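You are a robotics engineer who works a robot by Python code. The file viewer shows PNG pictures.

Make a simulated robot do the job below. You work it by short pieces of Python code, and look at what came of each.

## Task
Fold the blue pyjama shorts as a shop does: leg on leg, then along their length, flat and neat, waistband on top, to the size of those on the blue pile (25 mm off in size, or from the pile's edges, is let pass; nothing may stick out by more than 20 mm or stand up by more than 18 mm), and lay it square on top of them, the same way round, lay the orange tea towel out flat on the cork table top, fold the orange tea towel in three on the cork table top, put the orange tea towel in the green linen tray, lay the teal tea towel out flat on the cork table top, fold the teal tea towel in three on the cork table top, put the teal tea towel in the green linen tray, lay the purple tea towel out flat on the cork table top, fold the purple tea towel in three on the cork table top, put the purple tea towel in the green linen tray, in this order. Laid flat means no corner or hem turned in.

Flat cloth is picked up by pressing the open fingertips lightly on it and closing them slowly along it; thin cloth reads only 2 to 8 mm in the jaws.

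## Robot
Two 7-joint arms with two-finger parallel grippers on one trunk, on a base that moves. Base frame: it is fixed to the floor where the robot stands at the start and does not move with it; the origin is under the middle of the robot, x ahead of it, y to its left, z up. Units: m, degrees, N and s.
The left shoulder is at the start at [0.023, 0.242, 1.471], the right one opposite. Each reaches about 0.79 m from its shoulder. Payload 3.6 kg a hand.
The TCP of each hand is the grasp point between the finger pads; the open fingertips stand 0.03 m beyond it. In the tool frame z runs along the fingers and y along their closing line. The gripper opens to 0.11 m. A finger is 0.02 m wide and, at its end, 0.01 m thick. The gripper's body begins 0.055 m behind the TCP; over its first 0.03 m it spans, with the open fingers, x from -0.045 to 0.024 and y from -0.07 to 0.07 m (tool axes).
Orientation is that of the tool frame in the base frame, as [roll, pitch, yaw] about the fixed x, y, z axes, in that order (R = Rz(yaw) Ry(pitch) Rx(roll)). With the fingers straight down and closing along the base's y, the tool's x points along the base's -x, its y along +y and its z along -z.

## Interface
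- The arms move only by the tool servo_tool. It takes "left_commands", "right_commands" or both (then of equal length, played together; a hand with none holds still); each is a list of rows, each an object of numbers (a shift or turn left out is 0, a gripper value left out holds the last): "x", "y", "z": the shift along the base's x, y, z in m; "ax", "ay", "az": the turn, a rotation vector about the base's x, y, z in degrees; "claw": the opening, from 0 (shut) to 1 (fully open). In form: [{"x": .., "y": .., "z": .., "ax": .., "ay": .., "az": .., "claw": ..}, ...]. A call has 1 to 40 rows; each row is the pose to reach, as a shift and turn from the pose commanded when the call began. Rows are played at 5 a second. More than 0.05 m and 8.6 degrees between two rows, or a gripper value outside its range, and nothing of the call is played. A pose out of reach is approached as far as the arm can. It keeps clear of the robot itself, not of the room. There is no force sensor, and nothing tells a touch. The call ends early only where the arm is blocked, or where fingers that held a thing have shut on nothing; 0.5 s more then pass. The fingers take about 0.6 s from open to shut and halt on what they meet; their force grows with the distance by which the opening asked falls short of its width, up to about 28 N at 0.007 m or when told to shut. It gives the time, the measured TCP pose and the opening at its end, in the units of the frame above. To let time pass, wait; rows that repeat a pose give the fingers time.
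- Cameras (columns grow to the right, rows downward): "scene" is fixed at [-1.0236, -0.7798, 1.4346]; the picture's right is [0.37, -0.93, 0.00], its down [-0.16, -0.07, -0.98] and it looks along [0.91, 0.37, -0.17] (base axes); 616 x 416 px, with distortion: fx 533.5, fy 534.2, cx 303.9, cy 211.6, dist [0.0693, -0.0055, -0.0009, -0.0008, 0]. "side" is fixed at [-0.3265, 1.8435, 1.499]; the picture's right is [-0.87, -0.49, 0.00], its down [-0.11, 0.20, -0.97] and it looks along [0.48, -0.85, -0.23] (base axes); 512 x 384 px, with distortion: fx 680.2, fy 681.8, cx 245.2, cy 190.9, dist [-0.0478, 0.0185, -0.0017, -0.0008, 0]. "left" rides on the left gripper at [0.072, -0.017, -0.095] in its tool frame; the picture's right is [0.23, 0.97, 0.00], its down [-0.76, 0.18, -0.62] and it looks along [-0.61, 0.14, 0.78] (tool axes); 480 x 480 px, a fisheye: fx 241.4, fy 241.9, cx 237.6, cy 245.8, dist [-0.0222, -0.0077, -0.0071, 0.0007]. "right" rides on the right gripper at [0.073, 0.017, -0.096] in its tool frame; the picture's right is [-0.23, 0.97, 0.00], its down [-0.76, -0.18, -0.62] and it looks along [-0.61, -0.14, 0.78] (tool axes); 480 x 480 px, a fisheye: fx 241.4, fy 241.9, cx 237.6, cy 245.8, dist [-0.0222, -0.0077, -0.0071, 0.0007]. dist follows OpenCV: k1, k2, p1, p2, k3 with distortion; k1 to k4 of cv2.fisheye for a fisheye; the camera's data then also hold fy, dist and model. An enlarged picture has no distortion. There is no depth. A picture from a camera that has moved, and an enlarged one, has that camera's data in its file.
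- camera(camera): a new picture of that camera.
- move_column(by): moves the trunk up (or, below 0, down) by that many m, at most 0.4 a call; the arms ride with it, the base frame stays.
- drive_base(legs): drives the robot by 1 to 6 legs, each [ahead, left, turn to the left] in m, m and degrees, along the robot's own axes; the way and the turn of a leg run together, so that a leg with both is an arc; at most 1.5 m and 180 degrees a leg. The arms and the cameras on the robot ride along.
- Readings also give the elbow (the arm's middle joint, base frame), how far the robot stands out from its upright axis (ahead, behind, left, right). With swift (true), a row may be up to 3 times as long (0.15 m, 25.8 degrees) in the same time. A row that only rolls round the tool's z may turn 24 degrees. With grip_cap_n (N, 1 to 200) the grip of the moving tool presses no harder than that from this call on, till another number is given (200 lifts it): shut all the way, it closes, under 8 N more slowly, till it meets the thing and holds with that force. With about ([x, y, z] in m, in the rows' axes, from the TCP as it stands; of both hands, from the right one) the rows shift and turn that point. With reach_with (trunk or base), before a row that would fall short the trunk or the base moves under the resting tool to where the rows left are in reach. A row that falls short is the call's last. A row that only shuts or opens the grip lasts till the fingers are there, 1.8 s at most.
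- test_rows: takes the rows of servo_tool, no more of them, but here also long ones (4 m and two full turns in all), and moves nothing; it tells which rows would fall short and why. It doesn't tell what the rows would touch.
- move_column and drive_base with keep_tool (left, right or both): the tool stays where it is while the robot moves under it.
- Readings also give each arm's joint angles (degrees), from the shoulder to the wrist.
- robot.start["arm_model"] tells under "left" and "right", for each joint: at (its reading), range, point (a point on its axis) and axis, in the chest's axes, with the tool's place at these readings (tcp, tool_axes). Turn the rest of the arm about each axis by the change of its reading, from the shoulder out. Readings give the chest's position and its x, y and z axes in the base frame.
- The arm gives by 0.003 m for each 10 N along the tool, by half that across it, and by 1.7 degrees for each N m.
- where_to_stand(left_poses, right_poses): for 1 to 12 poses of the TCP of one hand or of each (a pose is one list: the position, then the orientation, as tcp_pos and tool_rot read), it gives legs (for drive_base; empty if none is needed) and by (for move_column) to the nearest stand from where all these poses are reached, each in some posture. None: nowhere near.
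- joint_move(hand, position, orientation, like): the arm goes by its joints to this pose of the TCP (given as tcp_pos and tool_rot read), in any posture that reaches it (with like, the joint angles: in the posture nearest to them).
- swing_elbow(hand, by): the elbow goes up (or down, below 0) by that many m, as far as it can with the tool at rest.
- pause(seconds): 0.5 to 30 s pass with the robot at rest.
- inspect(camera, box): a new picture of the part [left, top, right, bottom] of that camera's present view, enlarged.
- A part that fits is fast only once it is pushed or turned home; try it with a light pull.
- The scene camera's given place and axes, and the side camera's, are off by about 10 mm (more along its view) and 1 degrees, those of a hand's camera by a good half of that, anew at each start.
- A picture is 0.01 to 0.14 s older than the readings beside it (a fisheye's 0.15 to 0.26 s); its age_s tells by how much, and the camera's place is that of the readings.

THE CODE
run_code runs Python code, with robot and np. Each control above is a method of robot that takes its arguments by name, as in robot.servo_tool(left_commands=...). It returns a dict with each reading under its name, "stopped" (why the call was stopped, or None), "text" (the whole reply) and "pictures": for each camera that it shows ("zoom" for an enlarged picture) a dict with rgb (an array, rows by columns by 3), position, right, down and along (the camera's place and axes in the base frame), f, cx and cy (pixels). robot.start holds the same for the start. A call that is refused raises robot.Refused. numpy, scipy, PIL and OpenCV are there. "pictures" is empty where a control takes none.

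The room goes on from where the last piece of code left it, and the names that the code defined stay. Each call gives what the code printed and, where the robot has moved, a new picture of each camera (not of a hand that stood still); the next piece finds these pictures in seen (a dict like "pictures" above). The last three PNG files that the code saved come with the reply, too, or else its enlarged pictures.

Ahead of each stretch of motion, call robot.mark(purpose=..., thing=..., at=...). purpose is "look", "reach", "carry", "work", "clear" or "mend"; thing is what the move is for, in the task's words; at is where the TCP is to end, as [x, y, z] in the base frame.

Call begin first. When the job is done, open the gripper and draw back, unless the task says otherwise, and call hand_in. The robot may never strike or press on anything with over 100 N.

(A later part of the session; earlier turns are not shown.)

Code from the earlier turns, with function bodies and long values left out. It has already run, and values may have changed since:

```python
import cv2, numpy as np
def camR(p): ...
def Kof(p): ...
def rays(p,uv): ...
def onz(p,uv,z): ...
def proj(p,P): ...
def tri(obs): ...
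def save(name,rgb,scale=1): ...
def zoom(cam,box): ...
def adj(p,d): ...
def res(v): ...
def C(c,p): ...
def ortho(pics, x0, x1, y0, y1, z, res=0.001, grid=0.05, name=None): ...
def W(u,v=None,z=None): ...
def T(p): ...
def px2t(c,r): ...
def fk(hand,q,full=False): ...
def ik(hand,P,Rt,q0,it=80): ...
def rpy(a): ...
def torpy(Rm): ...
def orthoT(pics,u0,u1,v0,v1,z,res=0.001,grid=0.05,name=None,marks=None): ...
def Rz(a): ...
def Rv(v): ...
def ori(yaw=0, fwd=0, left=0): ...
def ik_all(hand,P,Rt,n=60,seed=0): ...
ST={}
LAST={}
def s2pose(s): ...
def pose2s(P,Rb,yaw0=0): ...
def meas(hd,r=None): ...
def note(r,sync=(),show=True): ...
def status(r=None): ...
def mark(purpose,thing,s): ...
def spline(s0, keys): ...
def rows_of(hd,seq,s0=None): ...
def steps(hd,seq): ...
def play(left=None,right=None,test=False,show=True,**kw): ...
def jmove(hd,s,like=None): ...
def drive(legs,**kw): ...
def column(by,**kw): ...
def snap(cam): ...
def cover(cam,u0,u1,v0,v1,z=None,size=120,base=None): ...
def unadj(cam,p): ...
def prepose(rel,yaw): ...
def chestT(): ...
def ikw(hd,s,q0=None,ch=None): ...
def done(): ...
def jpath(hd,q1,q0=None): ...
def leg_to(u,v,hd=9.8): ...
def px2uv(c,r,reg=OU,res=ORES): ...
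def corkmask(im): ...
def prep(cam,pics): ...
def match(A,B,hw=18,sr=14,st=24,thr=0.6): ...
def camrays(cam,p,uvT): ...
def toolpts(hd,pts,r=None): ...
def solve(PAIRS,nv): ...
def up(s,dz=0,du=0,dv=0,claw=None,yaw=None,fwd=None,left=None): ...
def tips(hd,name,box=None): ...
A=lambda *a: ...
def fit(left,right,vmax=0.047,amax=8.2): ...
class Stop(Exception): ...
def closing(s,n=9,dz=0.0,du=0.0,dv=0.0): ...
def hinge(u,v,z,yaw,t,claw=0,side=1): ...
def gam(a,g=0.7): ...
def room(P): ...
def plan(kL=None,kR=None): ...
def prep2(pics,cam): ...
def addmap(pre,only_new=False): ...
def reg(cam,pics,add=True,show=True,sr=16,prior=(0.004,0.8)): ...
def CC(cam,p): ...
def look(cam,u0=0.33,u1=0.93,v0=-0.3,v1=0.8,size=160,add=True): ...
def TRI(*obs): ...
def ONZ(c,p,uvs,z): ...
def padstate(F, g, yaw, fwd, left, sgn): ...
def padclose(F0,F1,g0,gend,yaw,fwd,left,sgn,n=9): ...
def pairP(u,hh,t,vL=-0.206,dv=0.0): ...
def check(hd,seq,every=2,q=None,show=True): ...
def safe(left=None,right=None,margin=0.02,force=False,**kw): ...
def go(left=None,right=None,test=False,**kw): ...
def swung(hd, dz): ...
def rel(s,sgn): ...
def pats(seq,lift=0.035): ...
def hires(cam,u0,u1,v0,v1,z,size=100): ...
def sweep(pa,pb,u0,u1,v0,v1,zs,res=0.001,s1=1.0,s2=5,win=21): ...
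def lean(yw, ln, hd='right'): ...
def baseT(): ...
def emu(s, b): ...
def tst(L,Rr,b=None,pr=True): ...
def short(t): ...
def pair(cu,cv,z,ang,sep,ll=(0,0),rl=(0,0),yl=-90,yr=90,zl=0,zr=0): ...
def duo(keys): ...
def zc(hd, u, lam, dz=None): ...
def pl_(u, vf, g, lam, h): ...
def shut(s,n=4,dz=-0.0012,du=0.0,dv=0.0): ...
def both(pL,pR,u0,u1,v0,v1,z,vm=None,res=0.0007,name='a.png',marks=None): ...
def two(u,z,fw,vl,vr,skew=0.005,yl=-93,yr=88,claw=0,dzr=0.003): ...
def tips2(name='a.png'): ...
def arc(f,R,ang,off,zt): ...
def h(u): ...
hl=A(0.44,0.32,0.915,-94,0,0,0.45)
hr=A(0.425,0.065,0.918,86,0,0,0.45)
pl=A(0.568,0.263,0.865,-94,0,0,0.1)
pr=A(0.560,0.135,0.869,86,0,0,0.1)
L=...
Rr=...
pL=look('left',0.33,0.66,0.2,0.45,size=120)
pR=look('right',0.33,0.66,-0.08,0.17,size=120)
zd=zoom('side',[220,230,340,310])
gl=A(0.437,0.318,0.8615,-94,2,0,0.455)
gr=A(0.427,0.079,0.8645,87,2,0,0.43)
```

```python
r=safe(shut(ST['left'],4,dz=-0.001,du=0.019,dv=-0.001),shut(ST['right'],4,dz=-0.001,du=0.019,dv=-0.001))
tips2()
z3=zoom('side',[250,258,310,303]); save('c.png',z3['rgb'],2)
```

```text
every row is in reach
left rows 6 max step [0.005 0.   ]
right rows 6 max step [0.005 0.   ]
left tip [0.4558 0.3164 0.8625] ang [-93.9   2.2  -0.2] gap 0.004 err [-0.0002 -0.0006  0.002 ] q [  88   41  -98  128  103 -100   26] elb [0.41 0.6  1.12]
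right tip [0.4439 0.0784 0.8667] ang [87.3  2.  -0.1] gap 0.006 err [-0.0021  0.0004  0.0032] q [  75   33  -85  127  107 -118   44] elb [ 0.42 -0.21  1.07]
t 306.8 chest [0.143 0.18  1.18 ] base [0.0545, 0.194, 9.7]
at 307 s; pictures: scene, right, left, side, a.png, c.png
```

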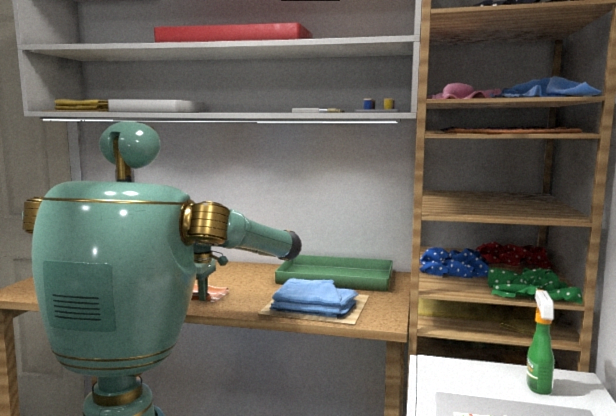

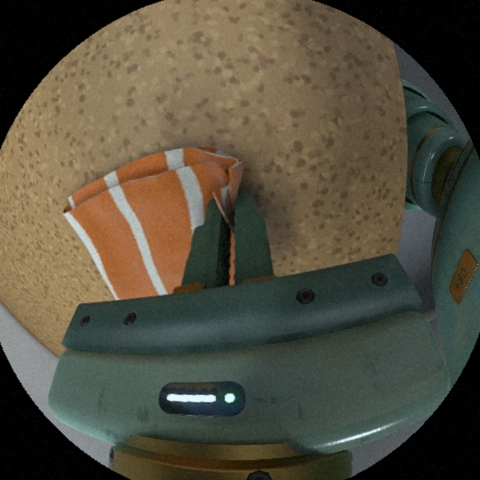

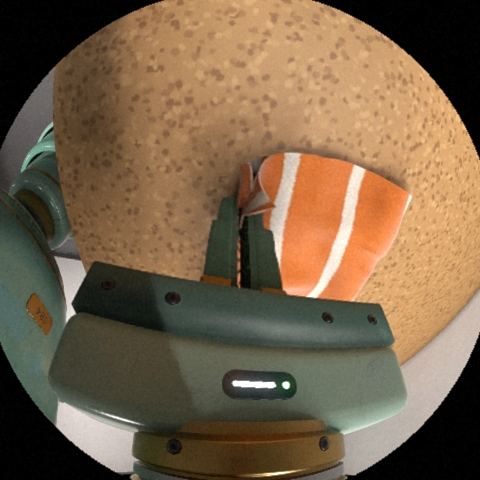

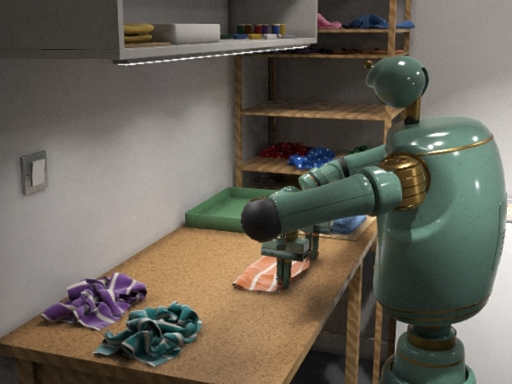

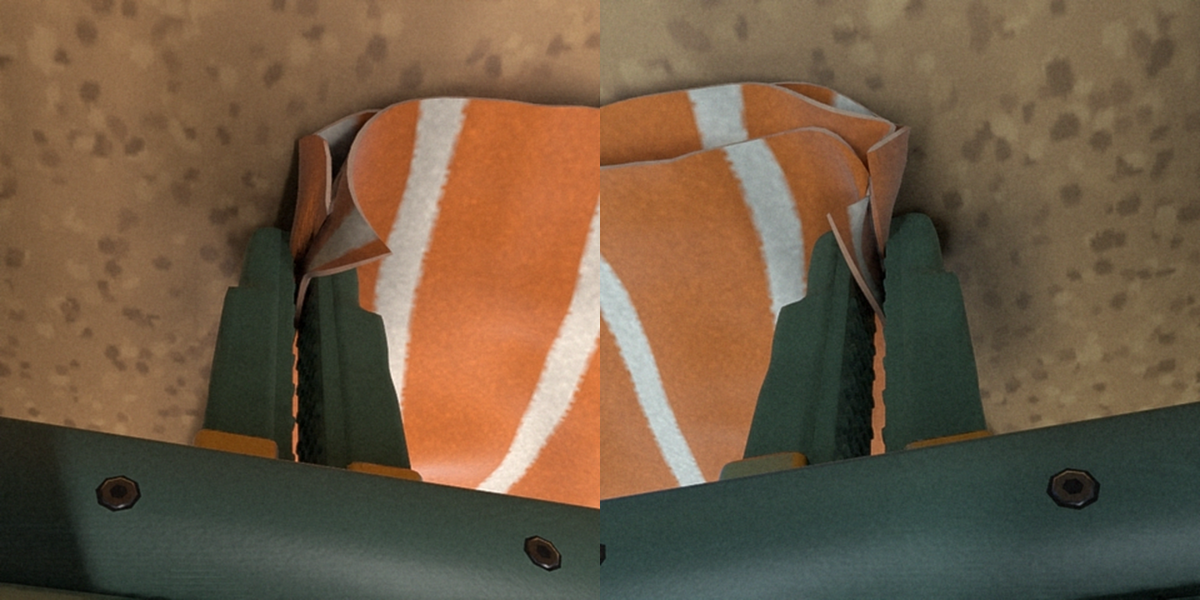

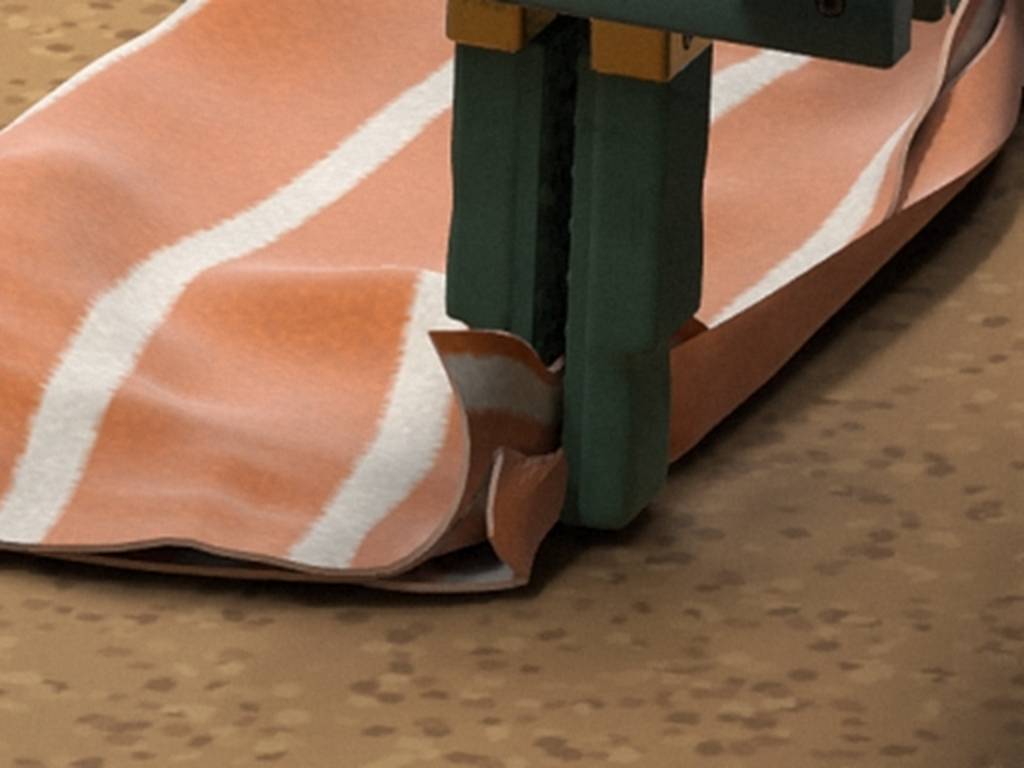

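```python
VC=-0.3075; SEP=0.238
def tray(u,z,fw,sep=SEP,claw=0,ll=0,lr=0,vc=VC): return A(u,vc+sep/2,z,-90,fw,ll,claw),A(u,vc-sep/2,z+0.004,90,fw,lr,claw)
lay=[tray(0.80,1.08,35),tray(0.865,1.01,45),tray(0.82,0.94,35),tray(0.755,0.878,22)]
def elb(hd,seq,b):
    q=LAST[hd+'_joint angles']; out=[]; c=baseT(); a=np.radians(b[2]-c[2]); R2=np.array([[np.cos(a),-np.sin(a)],[np.sin(a),np.cos(a)]])
    prev=ST[hd]
    for s in seq:
        s=emu(s,b)
        for f in np.linspace(0.2,1,5): q,e,E=ikw(hd,prev+(s-prev)*f,q)
        prev=s; out.append(np.r_[np.array(b[:2])+R2@(E[:2]-c[:2]),E[2],e])
    return np.round(out,3)
for b in ((0.11,-0.08,-10),(0.115,-0.12,-5),(0.115,-0.14,0),(0.115,-0.12,-10)):
    print(b,short(tst([p[0] for p in lay],[p[1] for p in lay],b,False))); print(elb('right',[p[1] for p in lay],b).tolist())
```

```text
(0.11, -0.08, -10) OK
[[0.414, -0.486, 1.152, 0.0], [0.425, -0.454, 1.122, 0.0], [0.41, -0.47, 1.09, 0.0], [0.39, -0.487, 1.066, 0.0]]
(0.115, -0.12, -5) OK
[[0.433, -0.533, 1.143, 0.0], [0.44, -0.508, 1.104, 0.0], [0.424, -0.521, 1.078, 0.0], [0.406, -0.536, 1.059, 0.0]]
(0.115, -0.14, 0) OK
[[0.448, -0.559, 1.141, 0.0], [0.452, -0.537, 1.098, 0.0], [0.436, -0.549, 1.076, 0.0], [0.419, -0.563, 1.061, 0.0]]
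(0.115, -0.12, -10) OK
[[0.424, -0.516, 1.149, 0.0], [0.432, -0.487, 1.115, 0.0], [0.417, -0.502, 1.086, 0.0], [0.399, -0.518, 1.061, 0.0]]
at 307 s; pictures: scene, side
```

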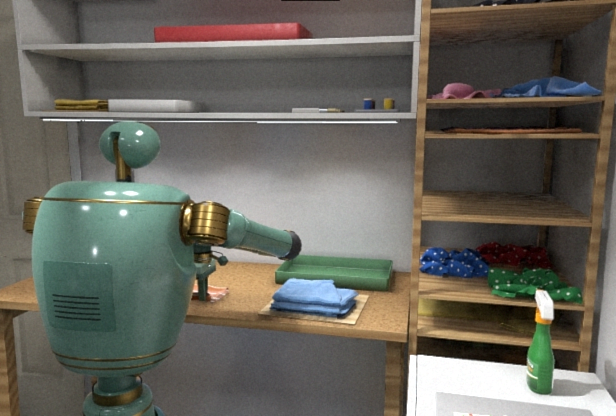

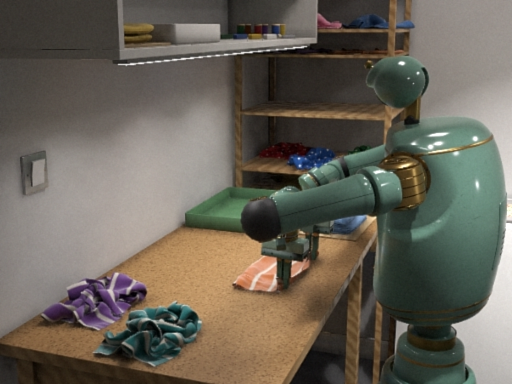

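```python
BT=(0.10,-0.06,-10)
print(short(tst([p[0] for p in lay],[p[1] for p in lay],BT,False)))
pre=[emu(s,BT) for s in tray(0.79,1.085,35)]; print(np.round(pre,3))
sl,sr=ST['left'].copy(),ST['right'].copy()
K=[(3,(up(sl,0.045,0.008),up(sr,0.045,0.008))),(5,(up(sl,0.17,0.07,-0.012,fwd=8),up(sr,0.17,0.08,-0.012,fwd=8))),(9,tuple(pre))]
mark('carry','orange tea towel',tray(0.755,0.878,22)[0])
r=go(*duo(K))
zd=zoom('side',[140,160,290,272]); save('a.png',zd['rgb'],2)
zs=zoom('scene',[190,195,310,285]); save('b.png',zs['rgb'],2)
```

```text
OK
[[  0.789   0.174   1.085 -80.1    34.479   6.018   0.   ]
 [  0.829  -0.061   1.089  99.9    34.479   6.018   0.   ]]
every row is in reach
left rows 17 max step [0.04  4.309]
right rows 17 max step [0.045 4.239]
left tip [0.7899 0.1732 1.0853] ang [-80.3  34.5   6. ] gap 0.0036 err [ 0.0014 -0.0008  0.0003] q [108  -6 -87  45  94 -97   2] elb [0.47 0.36 1.23]
right tip [ 0.8295 -0.06    1.0897] ang [100.2  34.6   6. ] gap 0.0028 err [0.0001 0.0005 0.0007] q [  90   24  -48   59   82 -100  -46] elb [ 0.46 -0.17  1.15]
t 311.4 chest [0.144 0.179 1.181] base [0.0545, 0.194, 9.7]
at 312 s; pictures: scene, right, left, side, a.png, b.png
```

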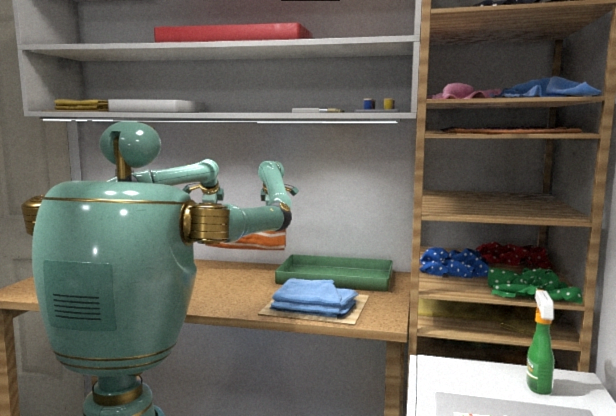

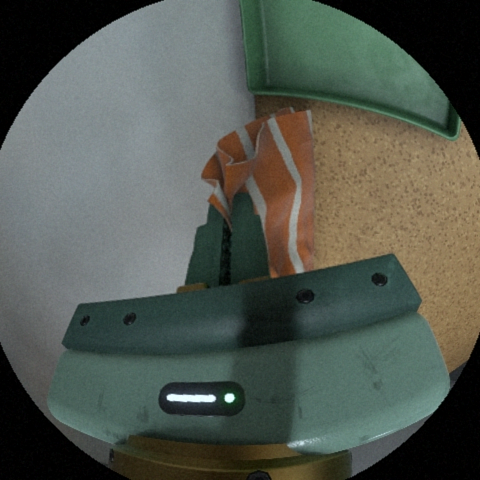

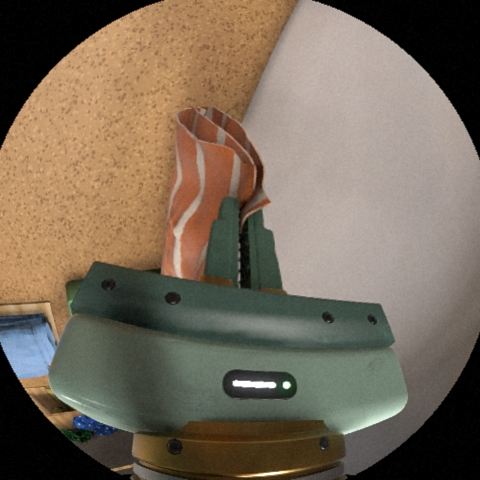

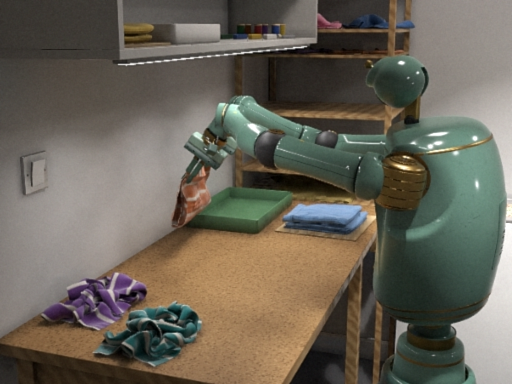

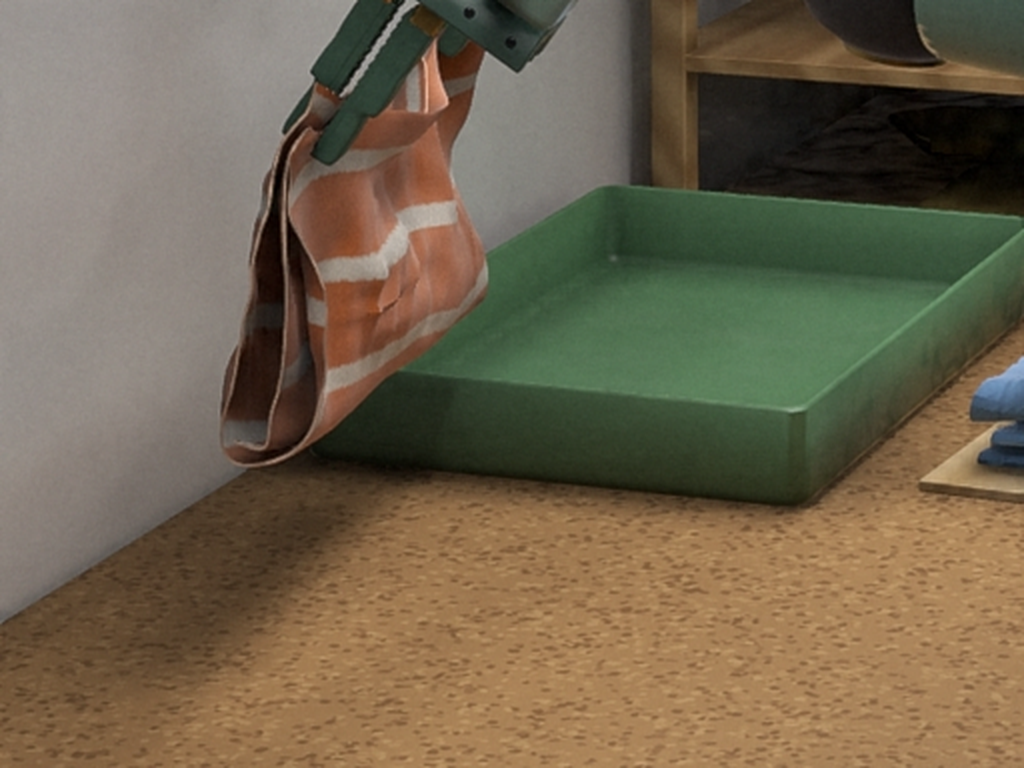

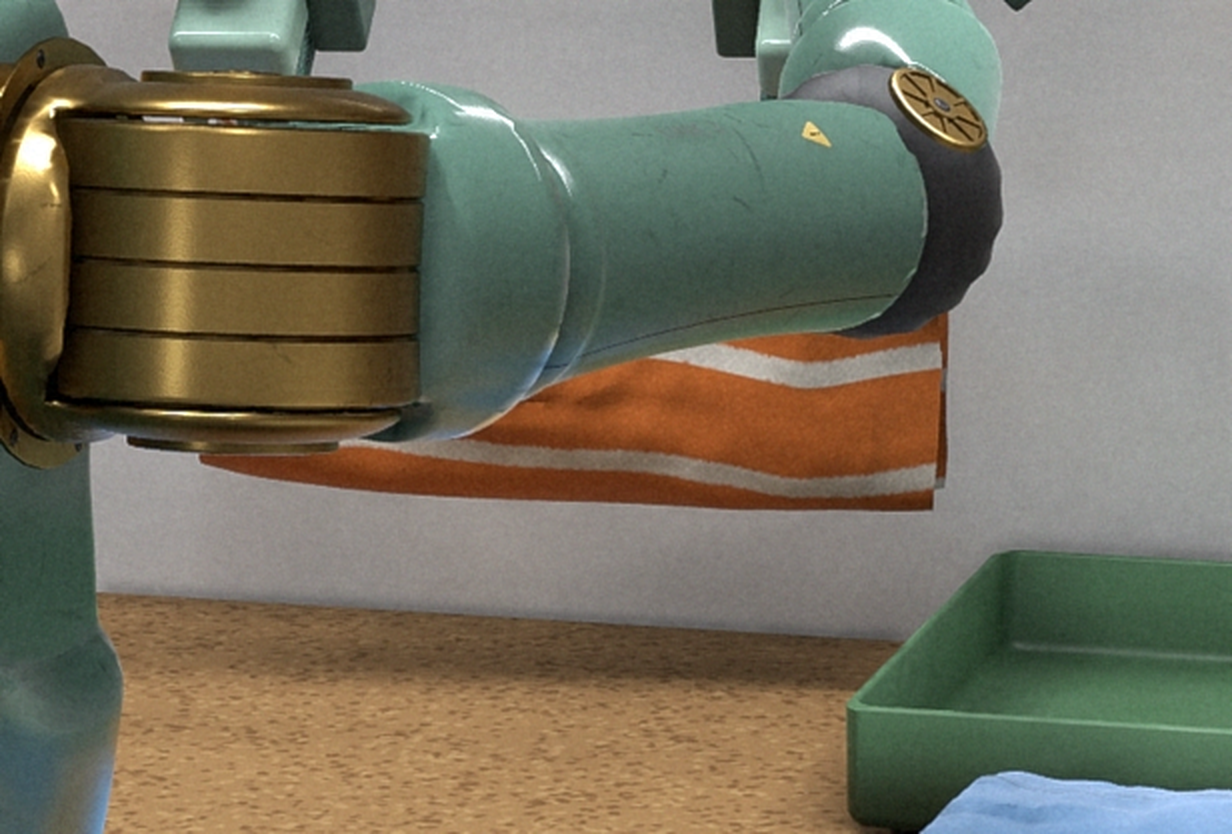

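```python
r=drive([leg_to(BT[0],BT[1],hd=9.8+BT[2])])
zd=zoom('side',[170,150,310,255]); save('a.png',zd['rgb'],2)
pl=robot.camera(camera='left')['pictures']['left']; pr=robot.camera(camera='right')['pictures']['right']
pL=look('left',0.60,0.94,-0.1,0.15,size=120)
pL=hires('left',0.64,0.94,-0.32,-0.05,0.91,size=120); pR=hires('right',0.64,0.94,-0.58,-0.30,0.91,size=120)
both(pL,pR,0.62,0.96,-0.58,-0.04,0.91,name='b.png',res=0.0006,marks=[[(0.667,-0.105),(0.925,-0.105),(0.925,-0.51),(0.667,-0.51),(0.667,-0.105)]])
```

```text
left tip [ 0.7709 -0.1884  1.0856] ang [-90.1  35.    0. ] gap 0.0036 err [0. 0. 0.] q [108  -6 -87  45  94 -97   2] elb [0.48 0.05 1.23]
right tip [ 0.7702 -0.4248  1.0898] ang [90.3 34.9  0.2] gap 0.0028 err [0. 0. 0.] q [  90   24  -48   59   83 -100  -46] elb [ 0.38 -0.47  1.15]
t 314.7 chest [ 0.135 -0.072  1.181] base [0.0893, -0.047, -0.1]
left reg n 46 med 0.07 mm; rot [-0.1   0.57 -0.19] true-told tip mm [-2.  -1.4  0.9]
at 315 s; pictures: scene, right, left, side, a.png, b.png
```

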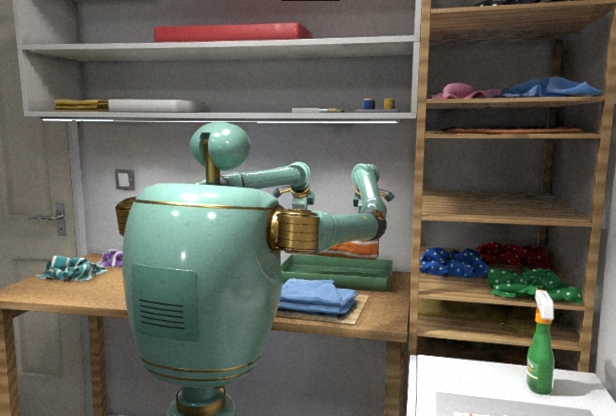

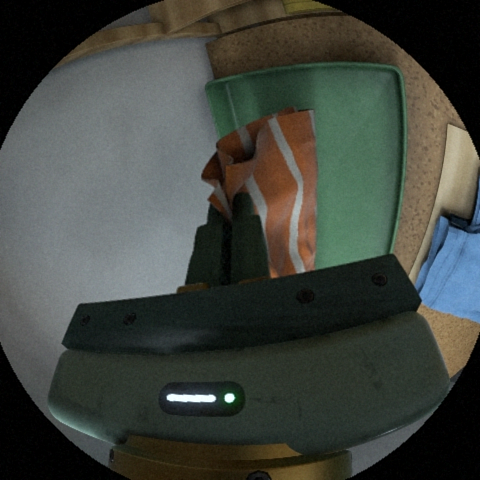

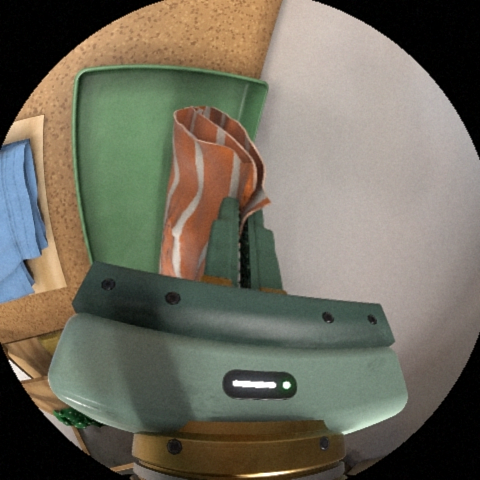

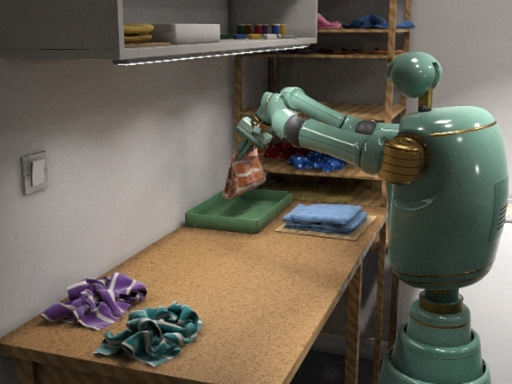

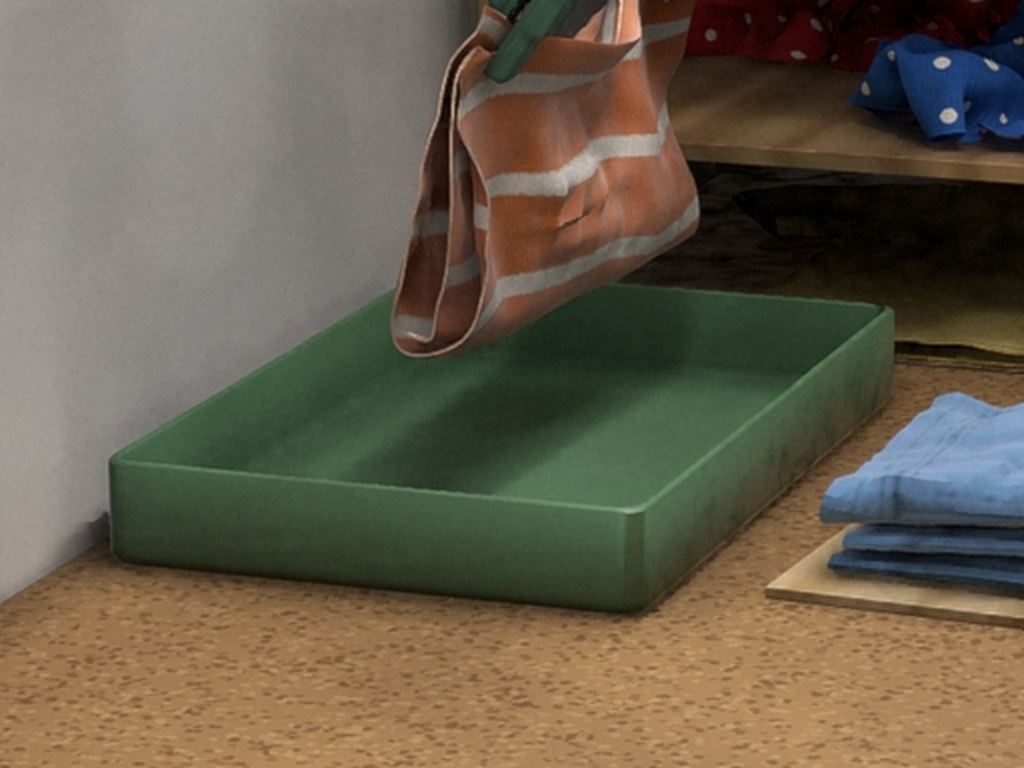

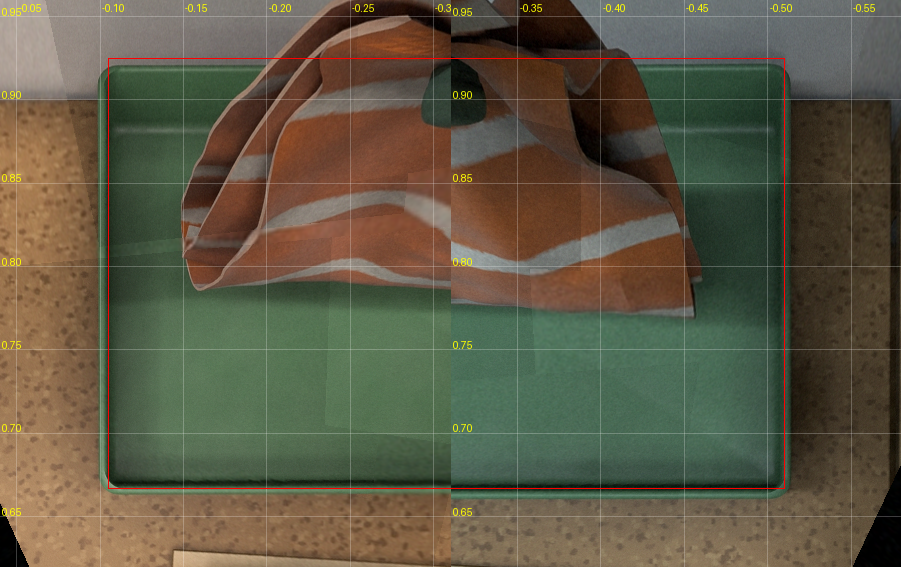

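```python
VC=-0.3065
K=[(6,tray(0.858,1.02,50,vc=VC)),(3,tray(0.858,0.985,50,vc=VC)),(4,tray(0.805,0.945,40,vc=VC)),(5,tray(0.752,0.884,26,vc=VC))]
_=go(*duo(K),test=True); print(np.round(check.els[:, :],3).min(0))
```

```text
left ik err 0.0035 {}
left rows 18 max step [0.022 3.398]
right rows 18 max step [0.022 3.398]
left hand would fall short: row 8, 9 (row 8: the arm is stretched; short by 0.012 m and 0.0 degrees; another posture of the arm reaches the last pose; with reach_with the robot looks for a place from which the rows are in reach)
[ 0.368 -0.462  1.067]
at 315 s; pictures: scene, side
```

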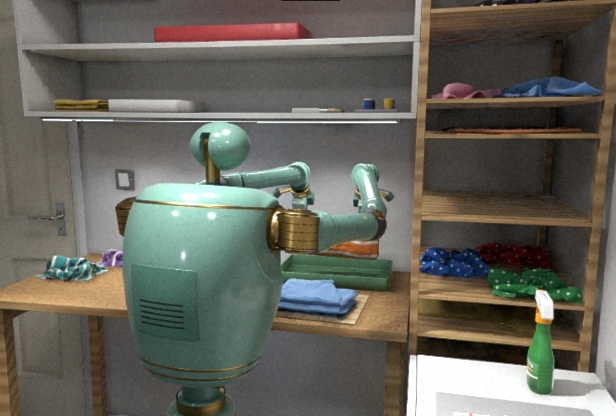

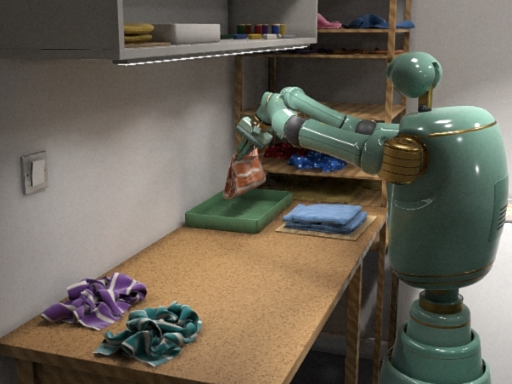

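```python
K=[(6,tray(0.850,1.02,54,vc=VC,ll=-4)),(3,tray(0.850,0.985,55,vc=VC,ll=-4)),(4,tray(0.802,0.945,43,vc=VC,ll=-2)),(5,tray(0.750,0.884,28,vc=VC))]
mark('carry','orange tea towel',K[-1][1][0])
r=go(*duo(K))
zd=zoom('side',[180,165,300,245]); save('a.png',zd['rgb'],2)
pL=hires('left',0.64,0.94,-0.32,-0.08,0.872,size=120); pR=hires('right',0.64,0.94,-0.54,-0.30,0.872,size=120)
both(pL,pR,0.64,0.94,-0.54,-0.08,0.872,name='b.png',res=0.0005)
```

```text
every row is in reach
left rows 18 max step [0.021 4.15 ]
right rows 18 max step [0.021 4.077]
left tip [ 0.7499 -0.1865  0.8837] ang [-89.9  27.9   0. ] gap 0.0036 err [-0.0001  0.001  -0.0003] q [ 89  -6 -93  44  82 -82   1] elb [0.48 0.05 1.12]
right tip [ 0.7493 -0.4248  0.8883] ang [90.  28.   0.1] gap 0.0028 err [-0.0007  0.0007  0.0003] q [ 72  24 -50  58  72 -84 -53] elb [ 0.36 -0.46  1.06]
t 319.5 chest [ 0.135 -0.072  1.181] base [0.0893, -0.047, -0.1]
at 320 s; pictures: scene, right, left, side, a.png, b.png
```

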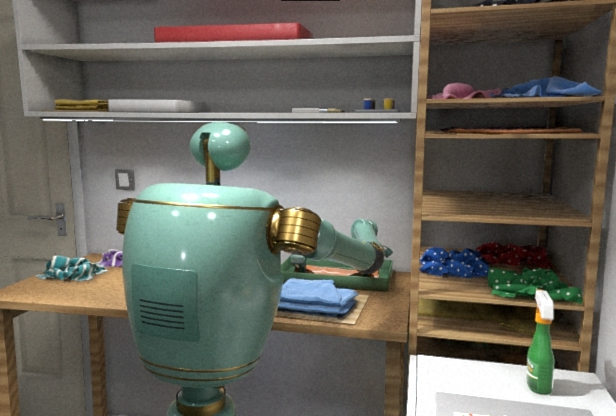

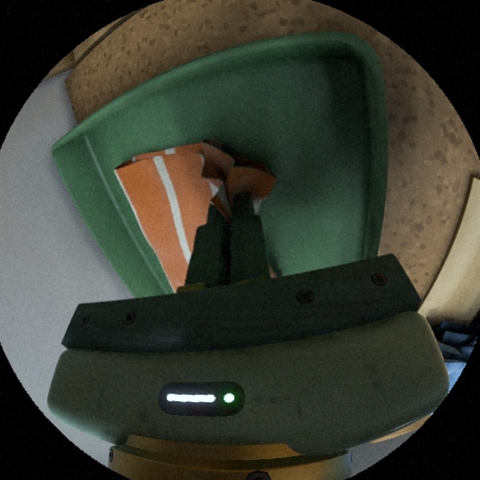

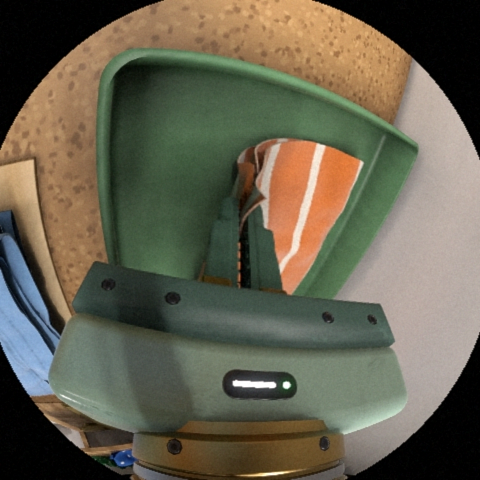

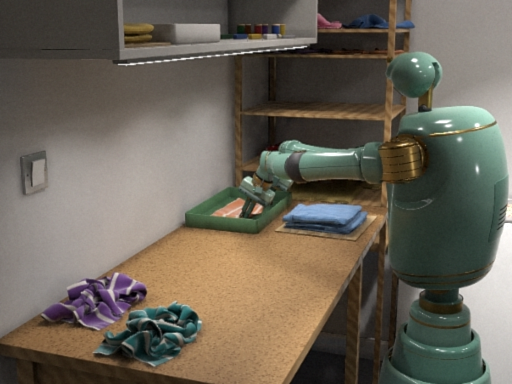

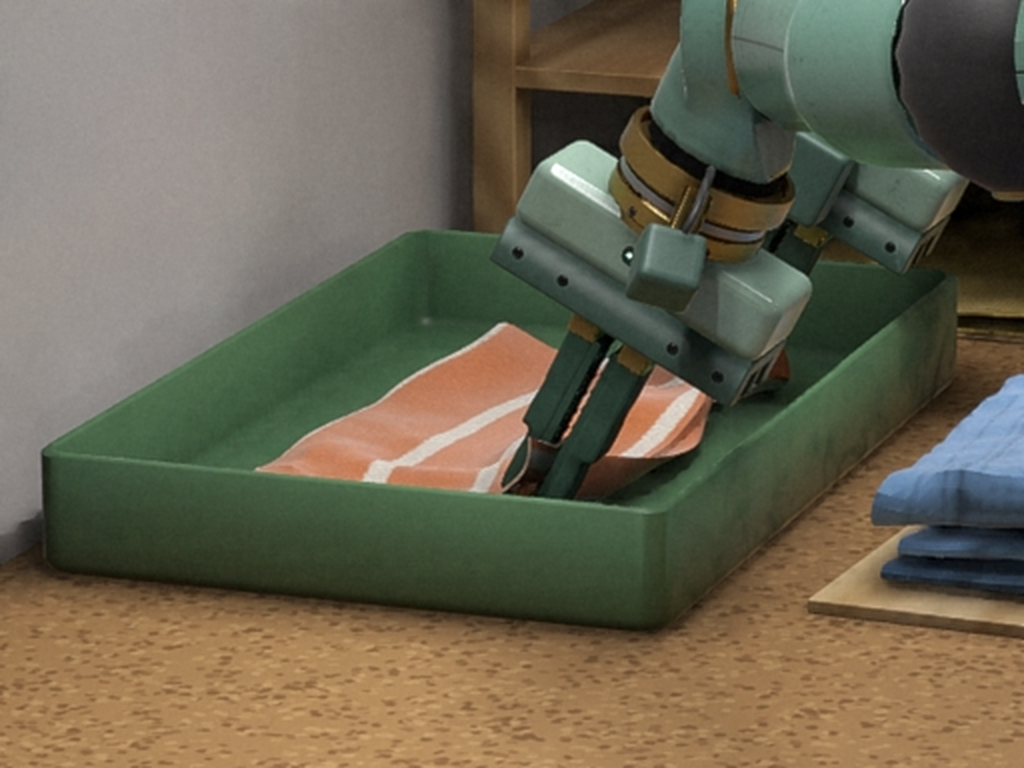

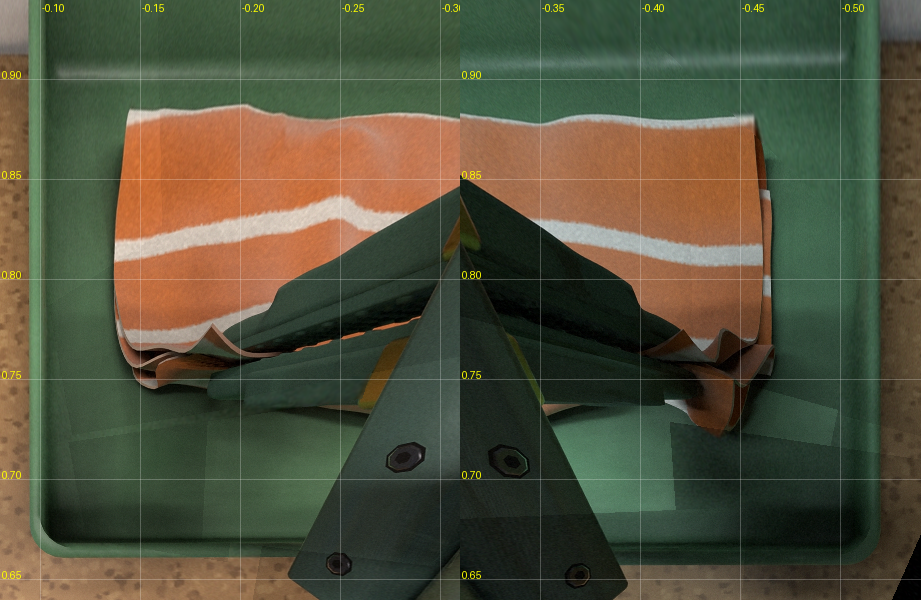

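```python
K=[(3,tray(0.742,0.884,21,vc=VC,claw=0.22)),(3,tray(0.718,0.881,17,vc=VC,claw=0.2)),(5,tray(0.735,0.96,19,vc=VC,claw=0.3))]
mark('clear','orange tea towel',K[-1][1][0])
r=go(*duo(K))
zd=zoom('side',[180,165,300,245]); save('a.png',zd['rgb'],2)
pL=hires('left',0.64,0.94,-0.32,-0.08,0.872,size=120); pR=hires('right',0.64,0.94,-0.54,-0.30,0.872,size=120)
both(pL,pR,0.64,0.94,-0.54,-0.08,0.872,name='b.png',res=0.0005)
tips2('c.png')
```

```text
every row is in reach
left rows 11 max step [0.022 2.678]
right rows 11 max step [0.022 2.678]
left tip [ 0.7347 -0.1871  0.9601] ang [-89.8  18.7   0.3] gap 0.0314 err [-0.0003  0.0004  0.0001] q [ 96  -8 -86  39  99 -97  -2] elb [0.48 0.04 1.17]
right tip [ 0.7334 -0.4257  0.9645] ang [89.9 18.7  0.1] gap 0.0314 err [-0.0016 -0.0002  0.0005] q [  82   22  -48   54   86 -107  -45] elb [ 0.38 -0.46  1.11]
t 322.9 chest [ 0.135 -0.072  1.18 ] base [0.0893, -0.047, -0.1]
at 323 s; pictures: scene, right, left, side, a.png, b.png, c.png
```

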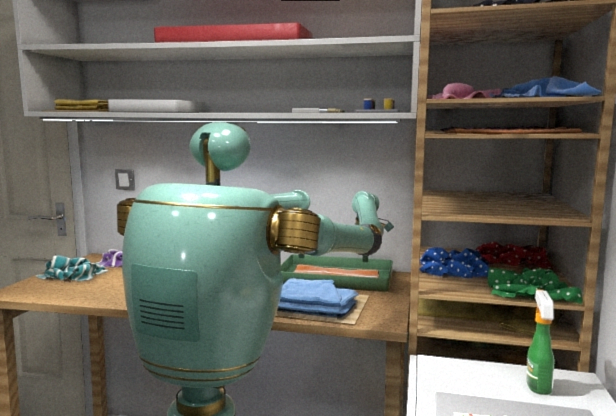

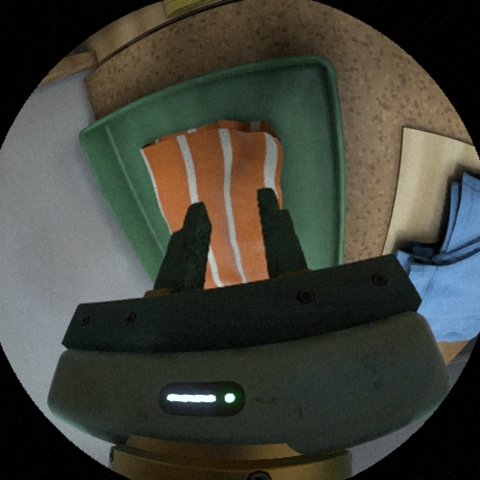

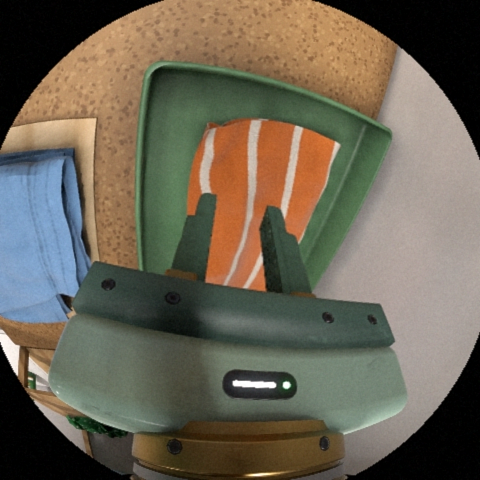

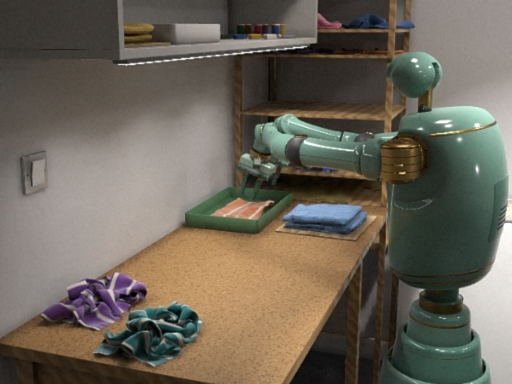

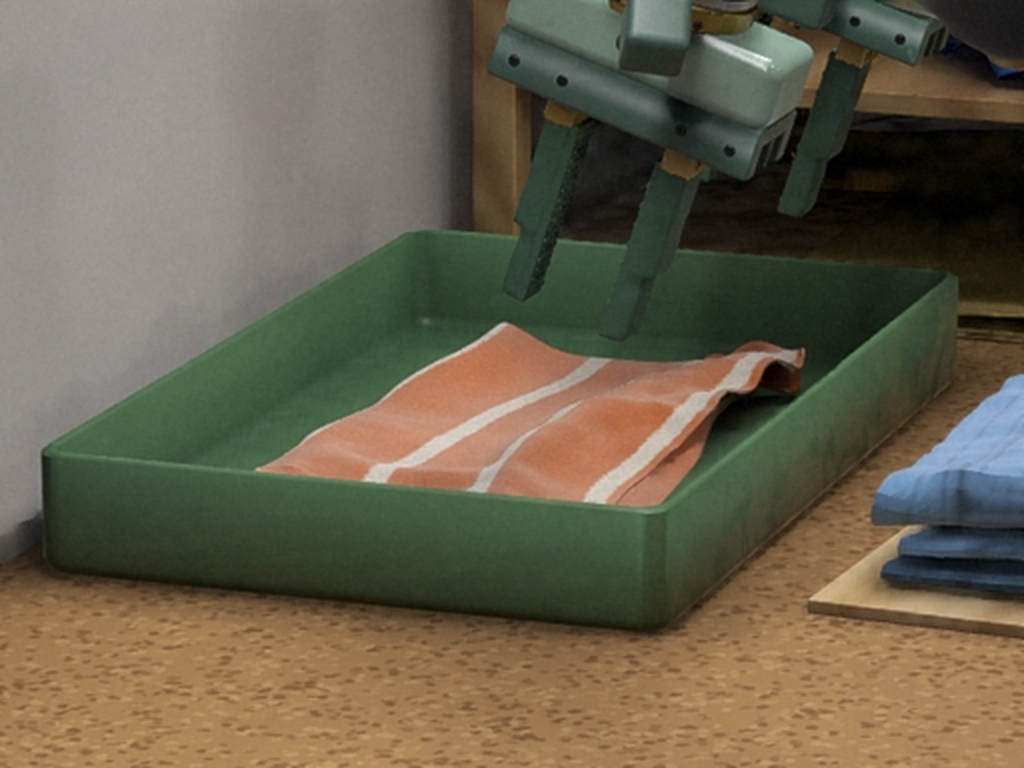

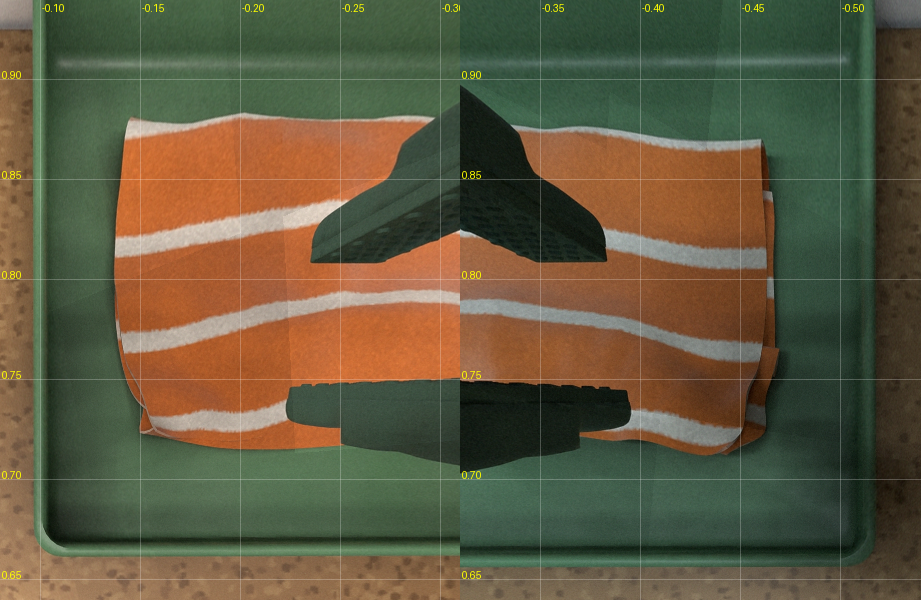

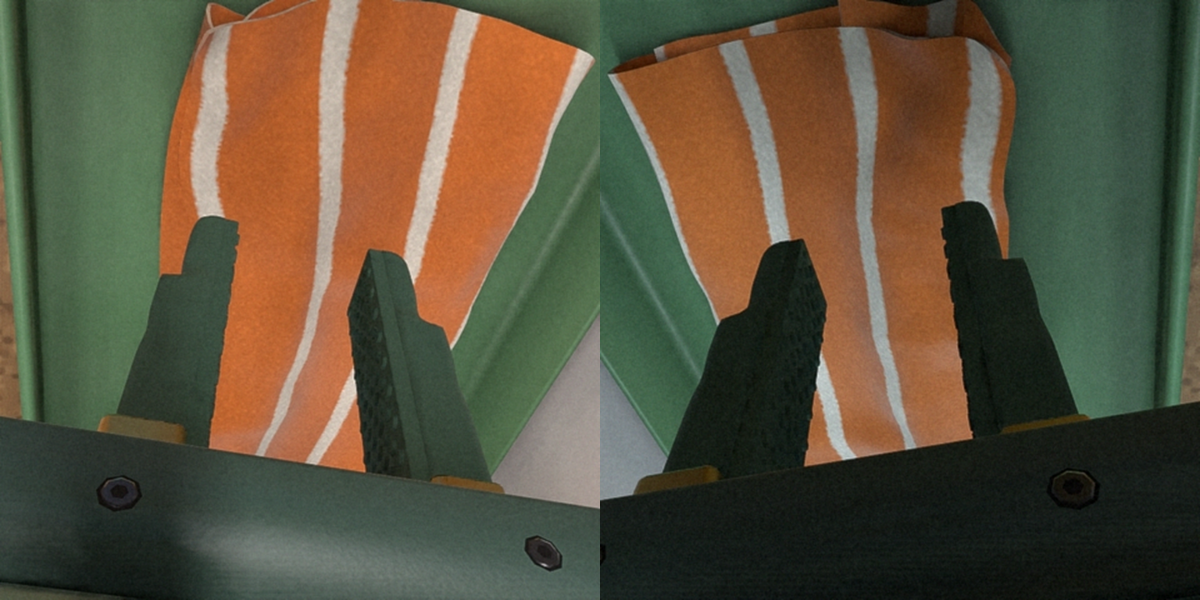

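```python
z=zoom('right',[195,95,305,175]); save('a.png',gam(z['rgb']),2)
z=zoom('side',[245,190,290,224]); save('b.png',z['rgb'],2)
z=zoom('scene',[320,250,395,300]); save('c.png',z['rgb'],2)
```

```text
at 323 s; pictures: a.png, b.png, c.png
```

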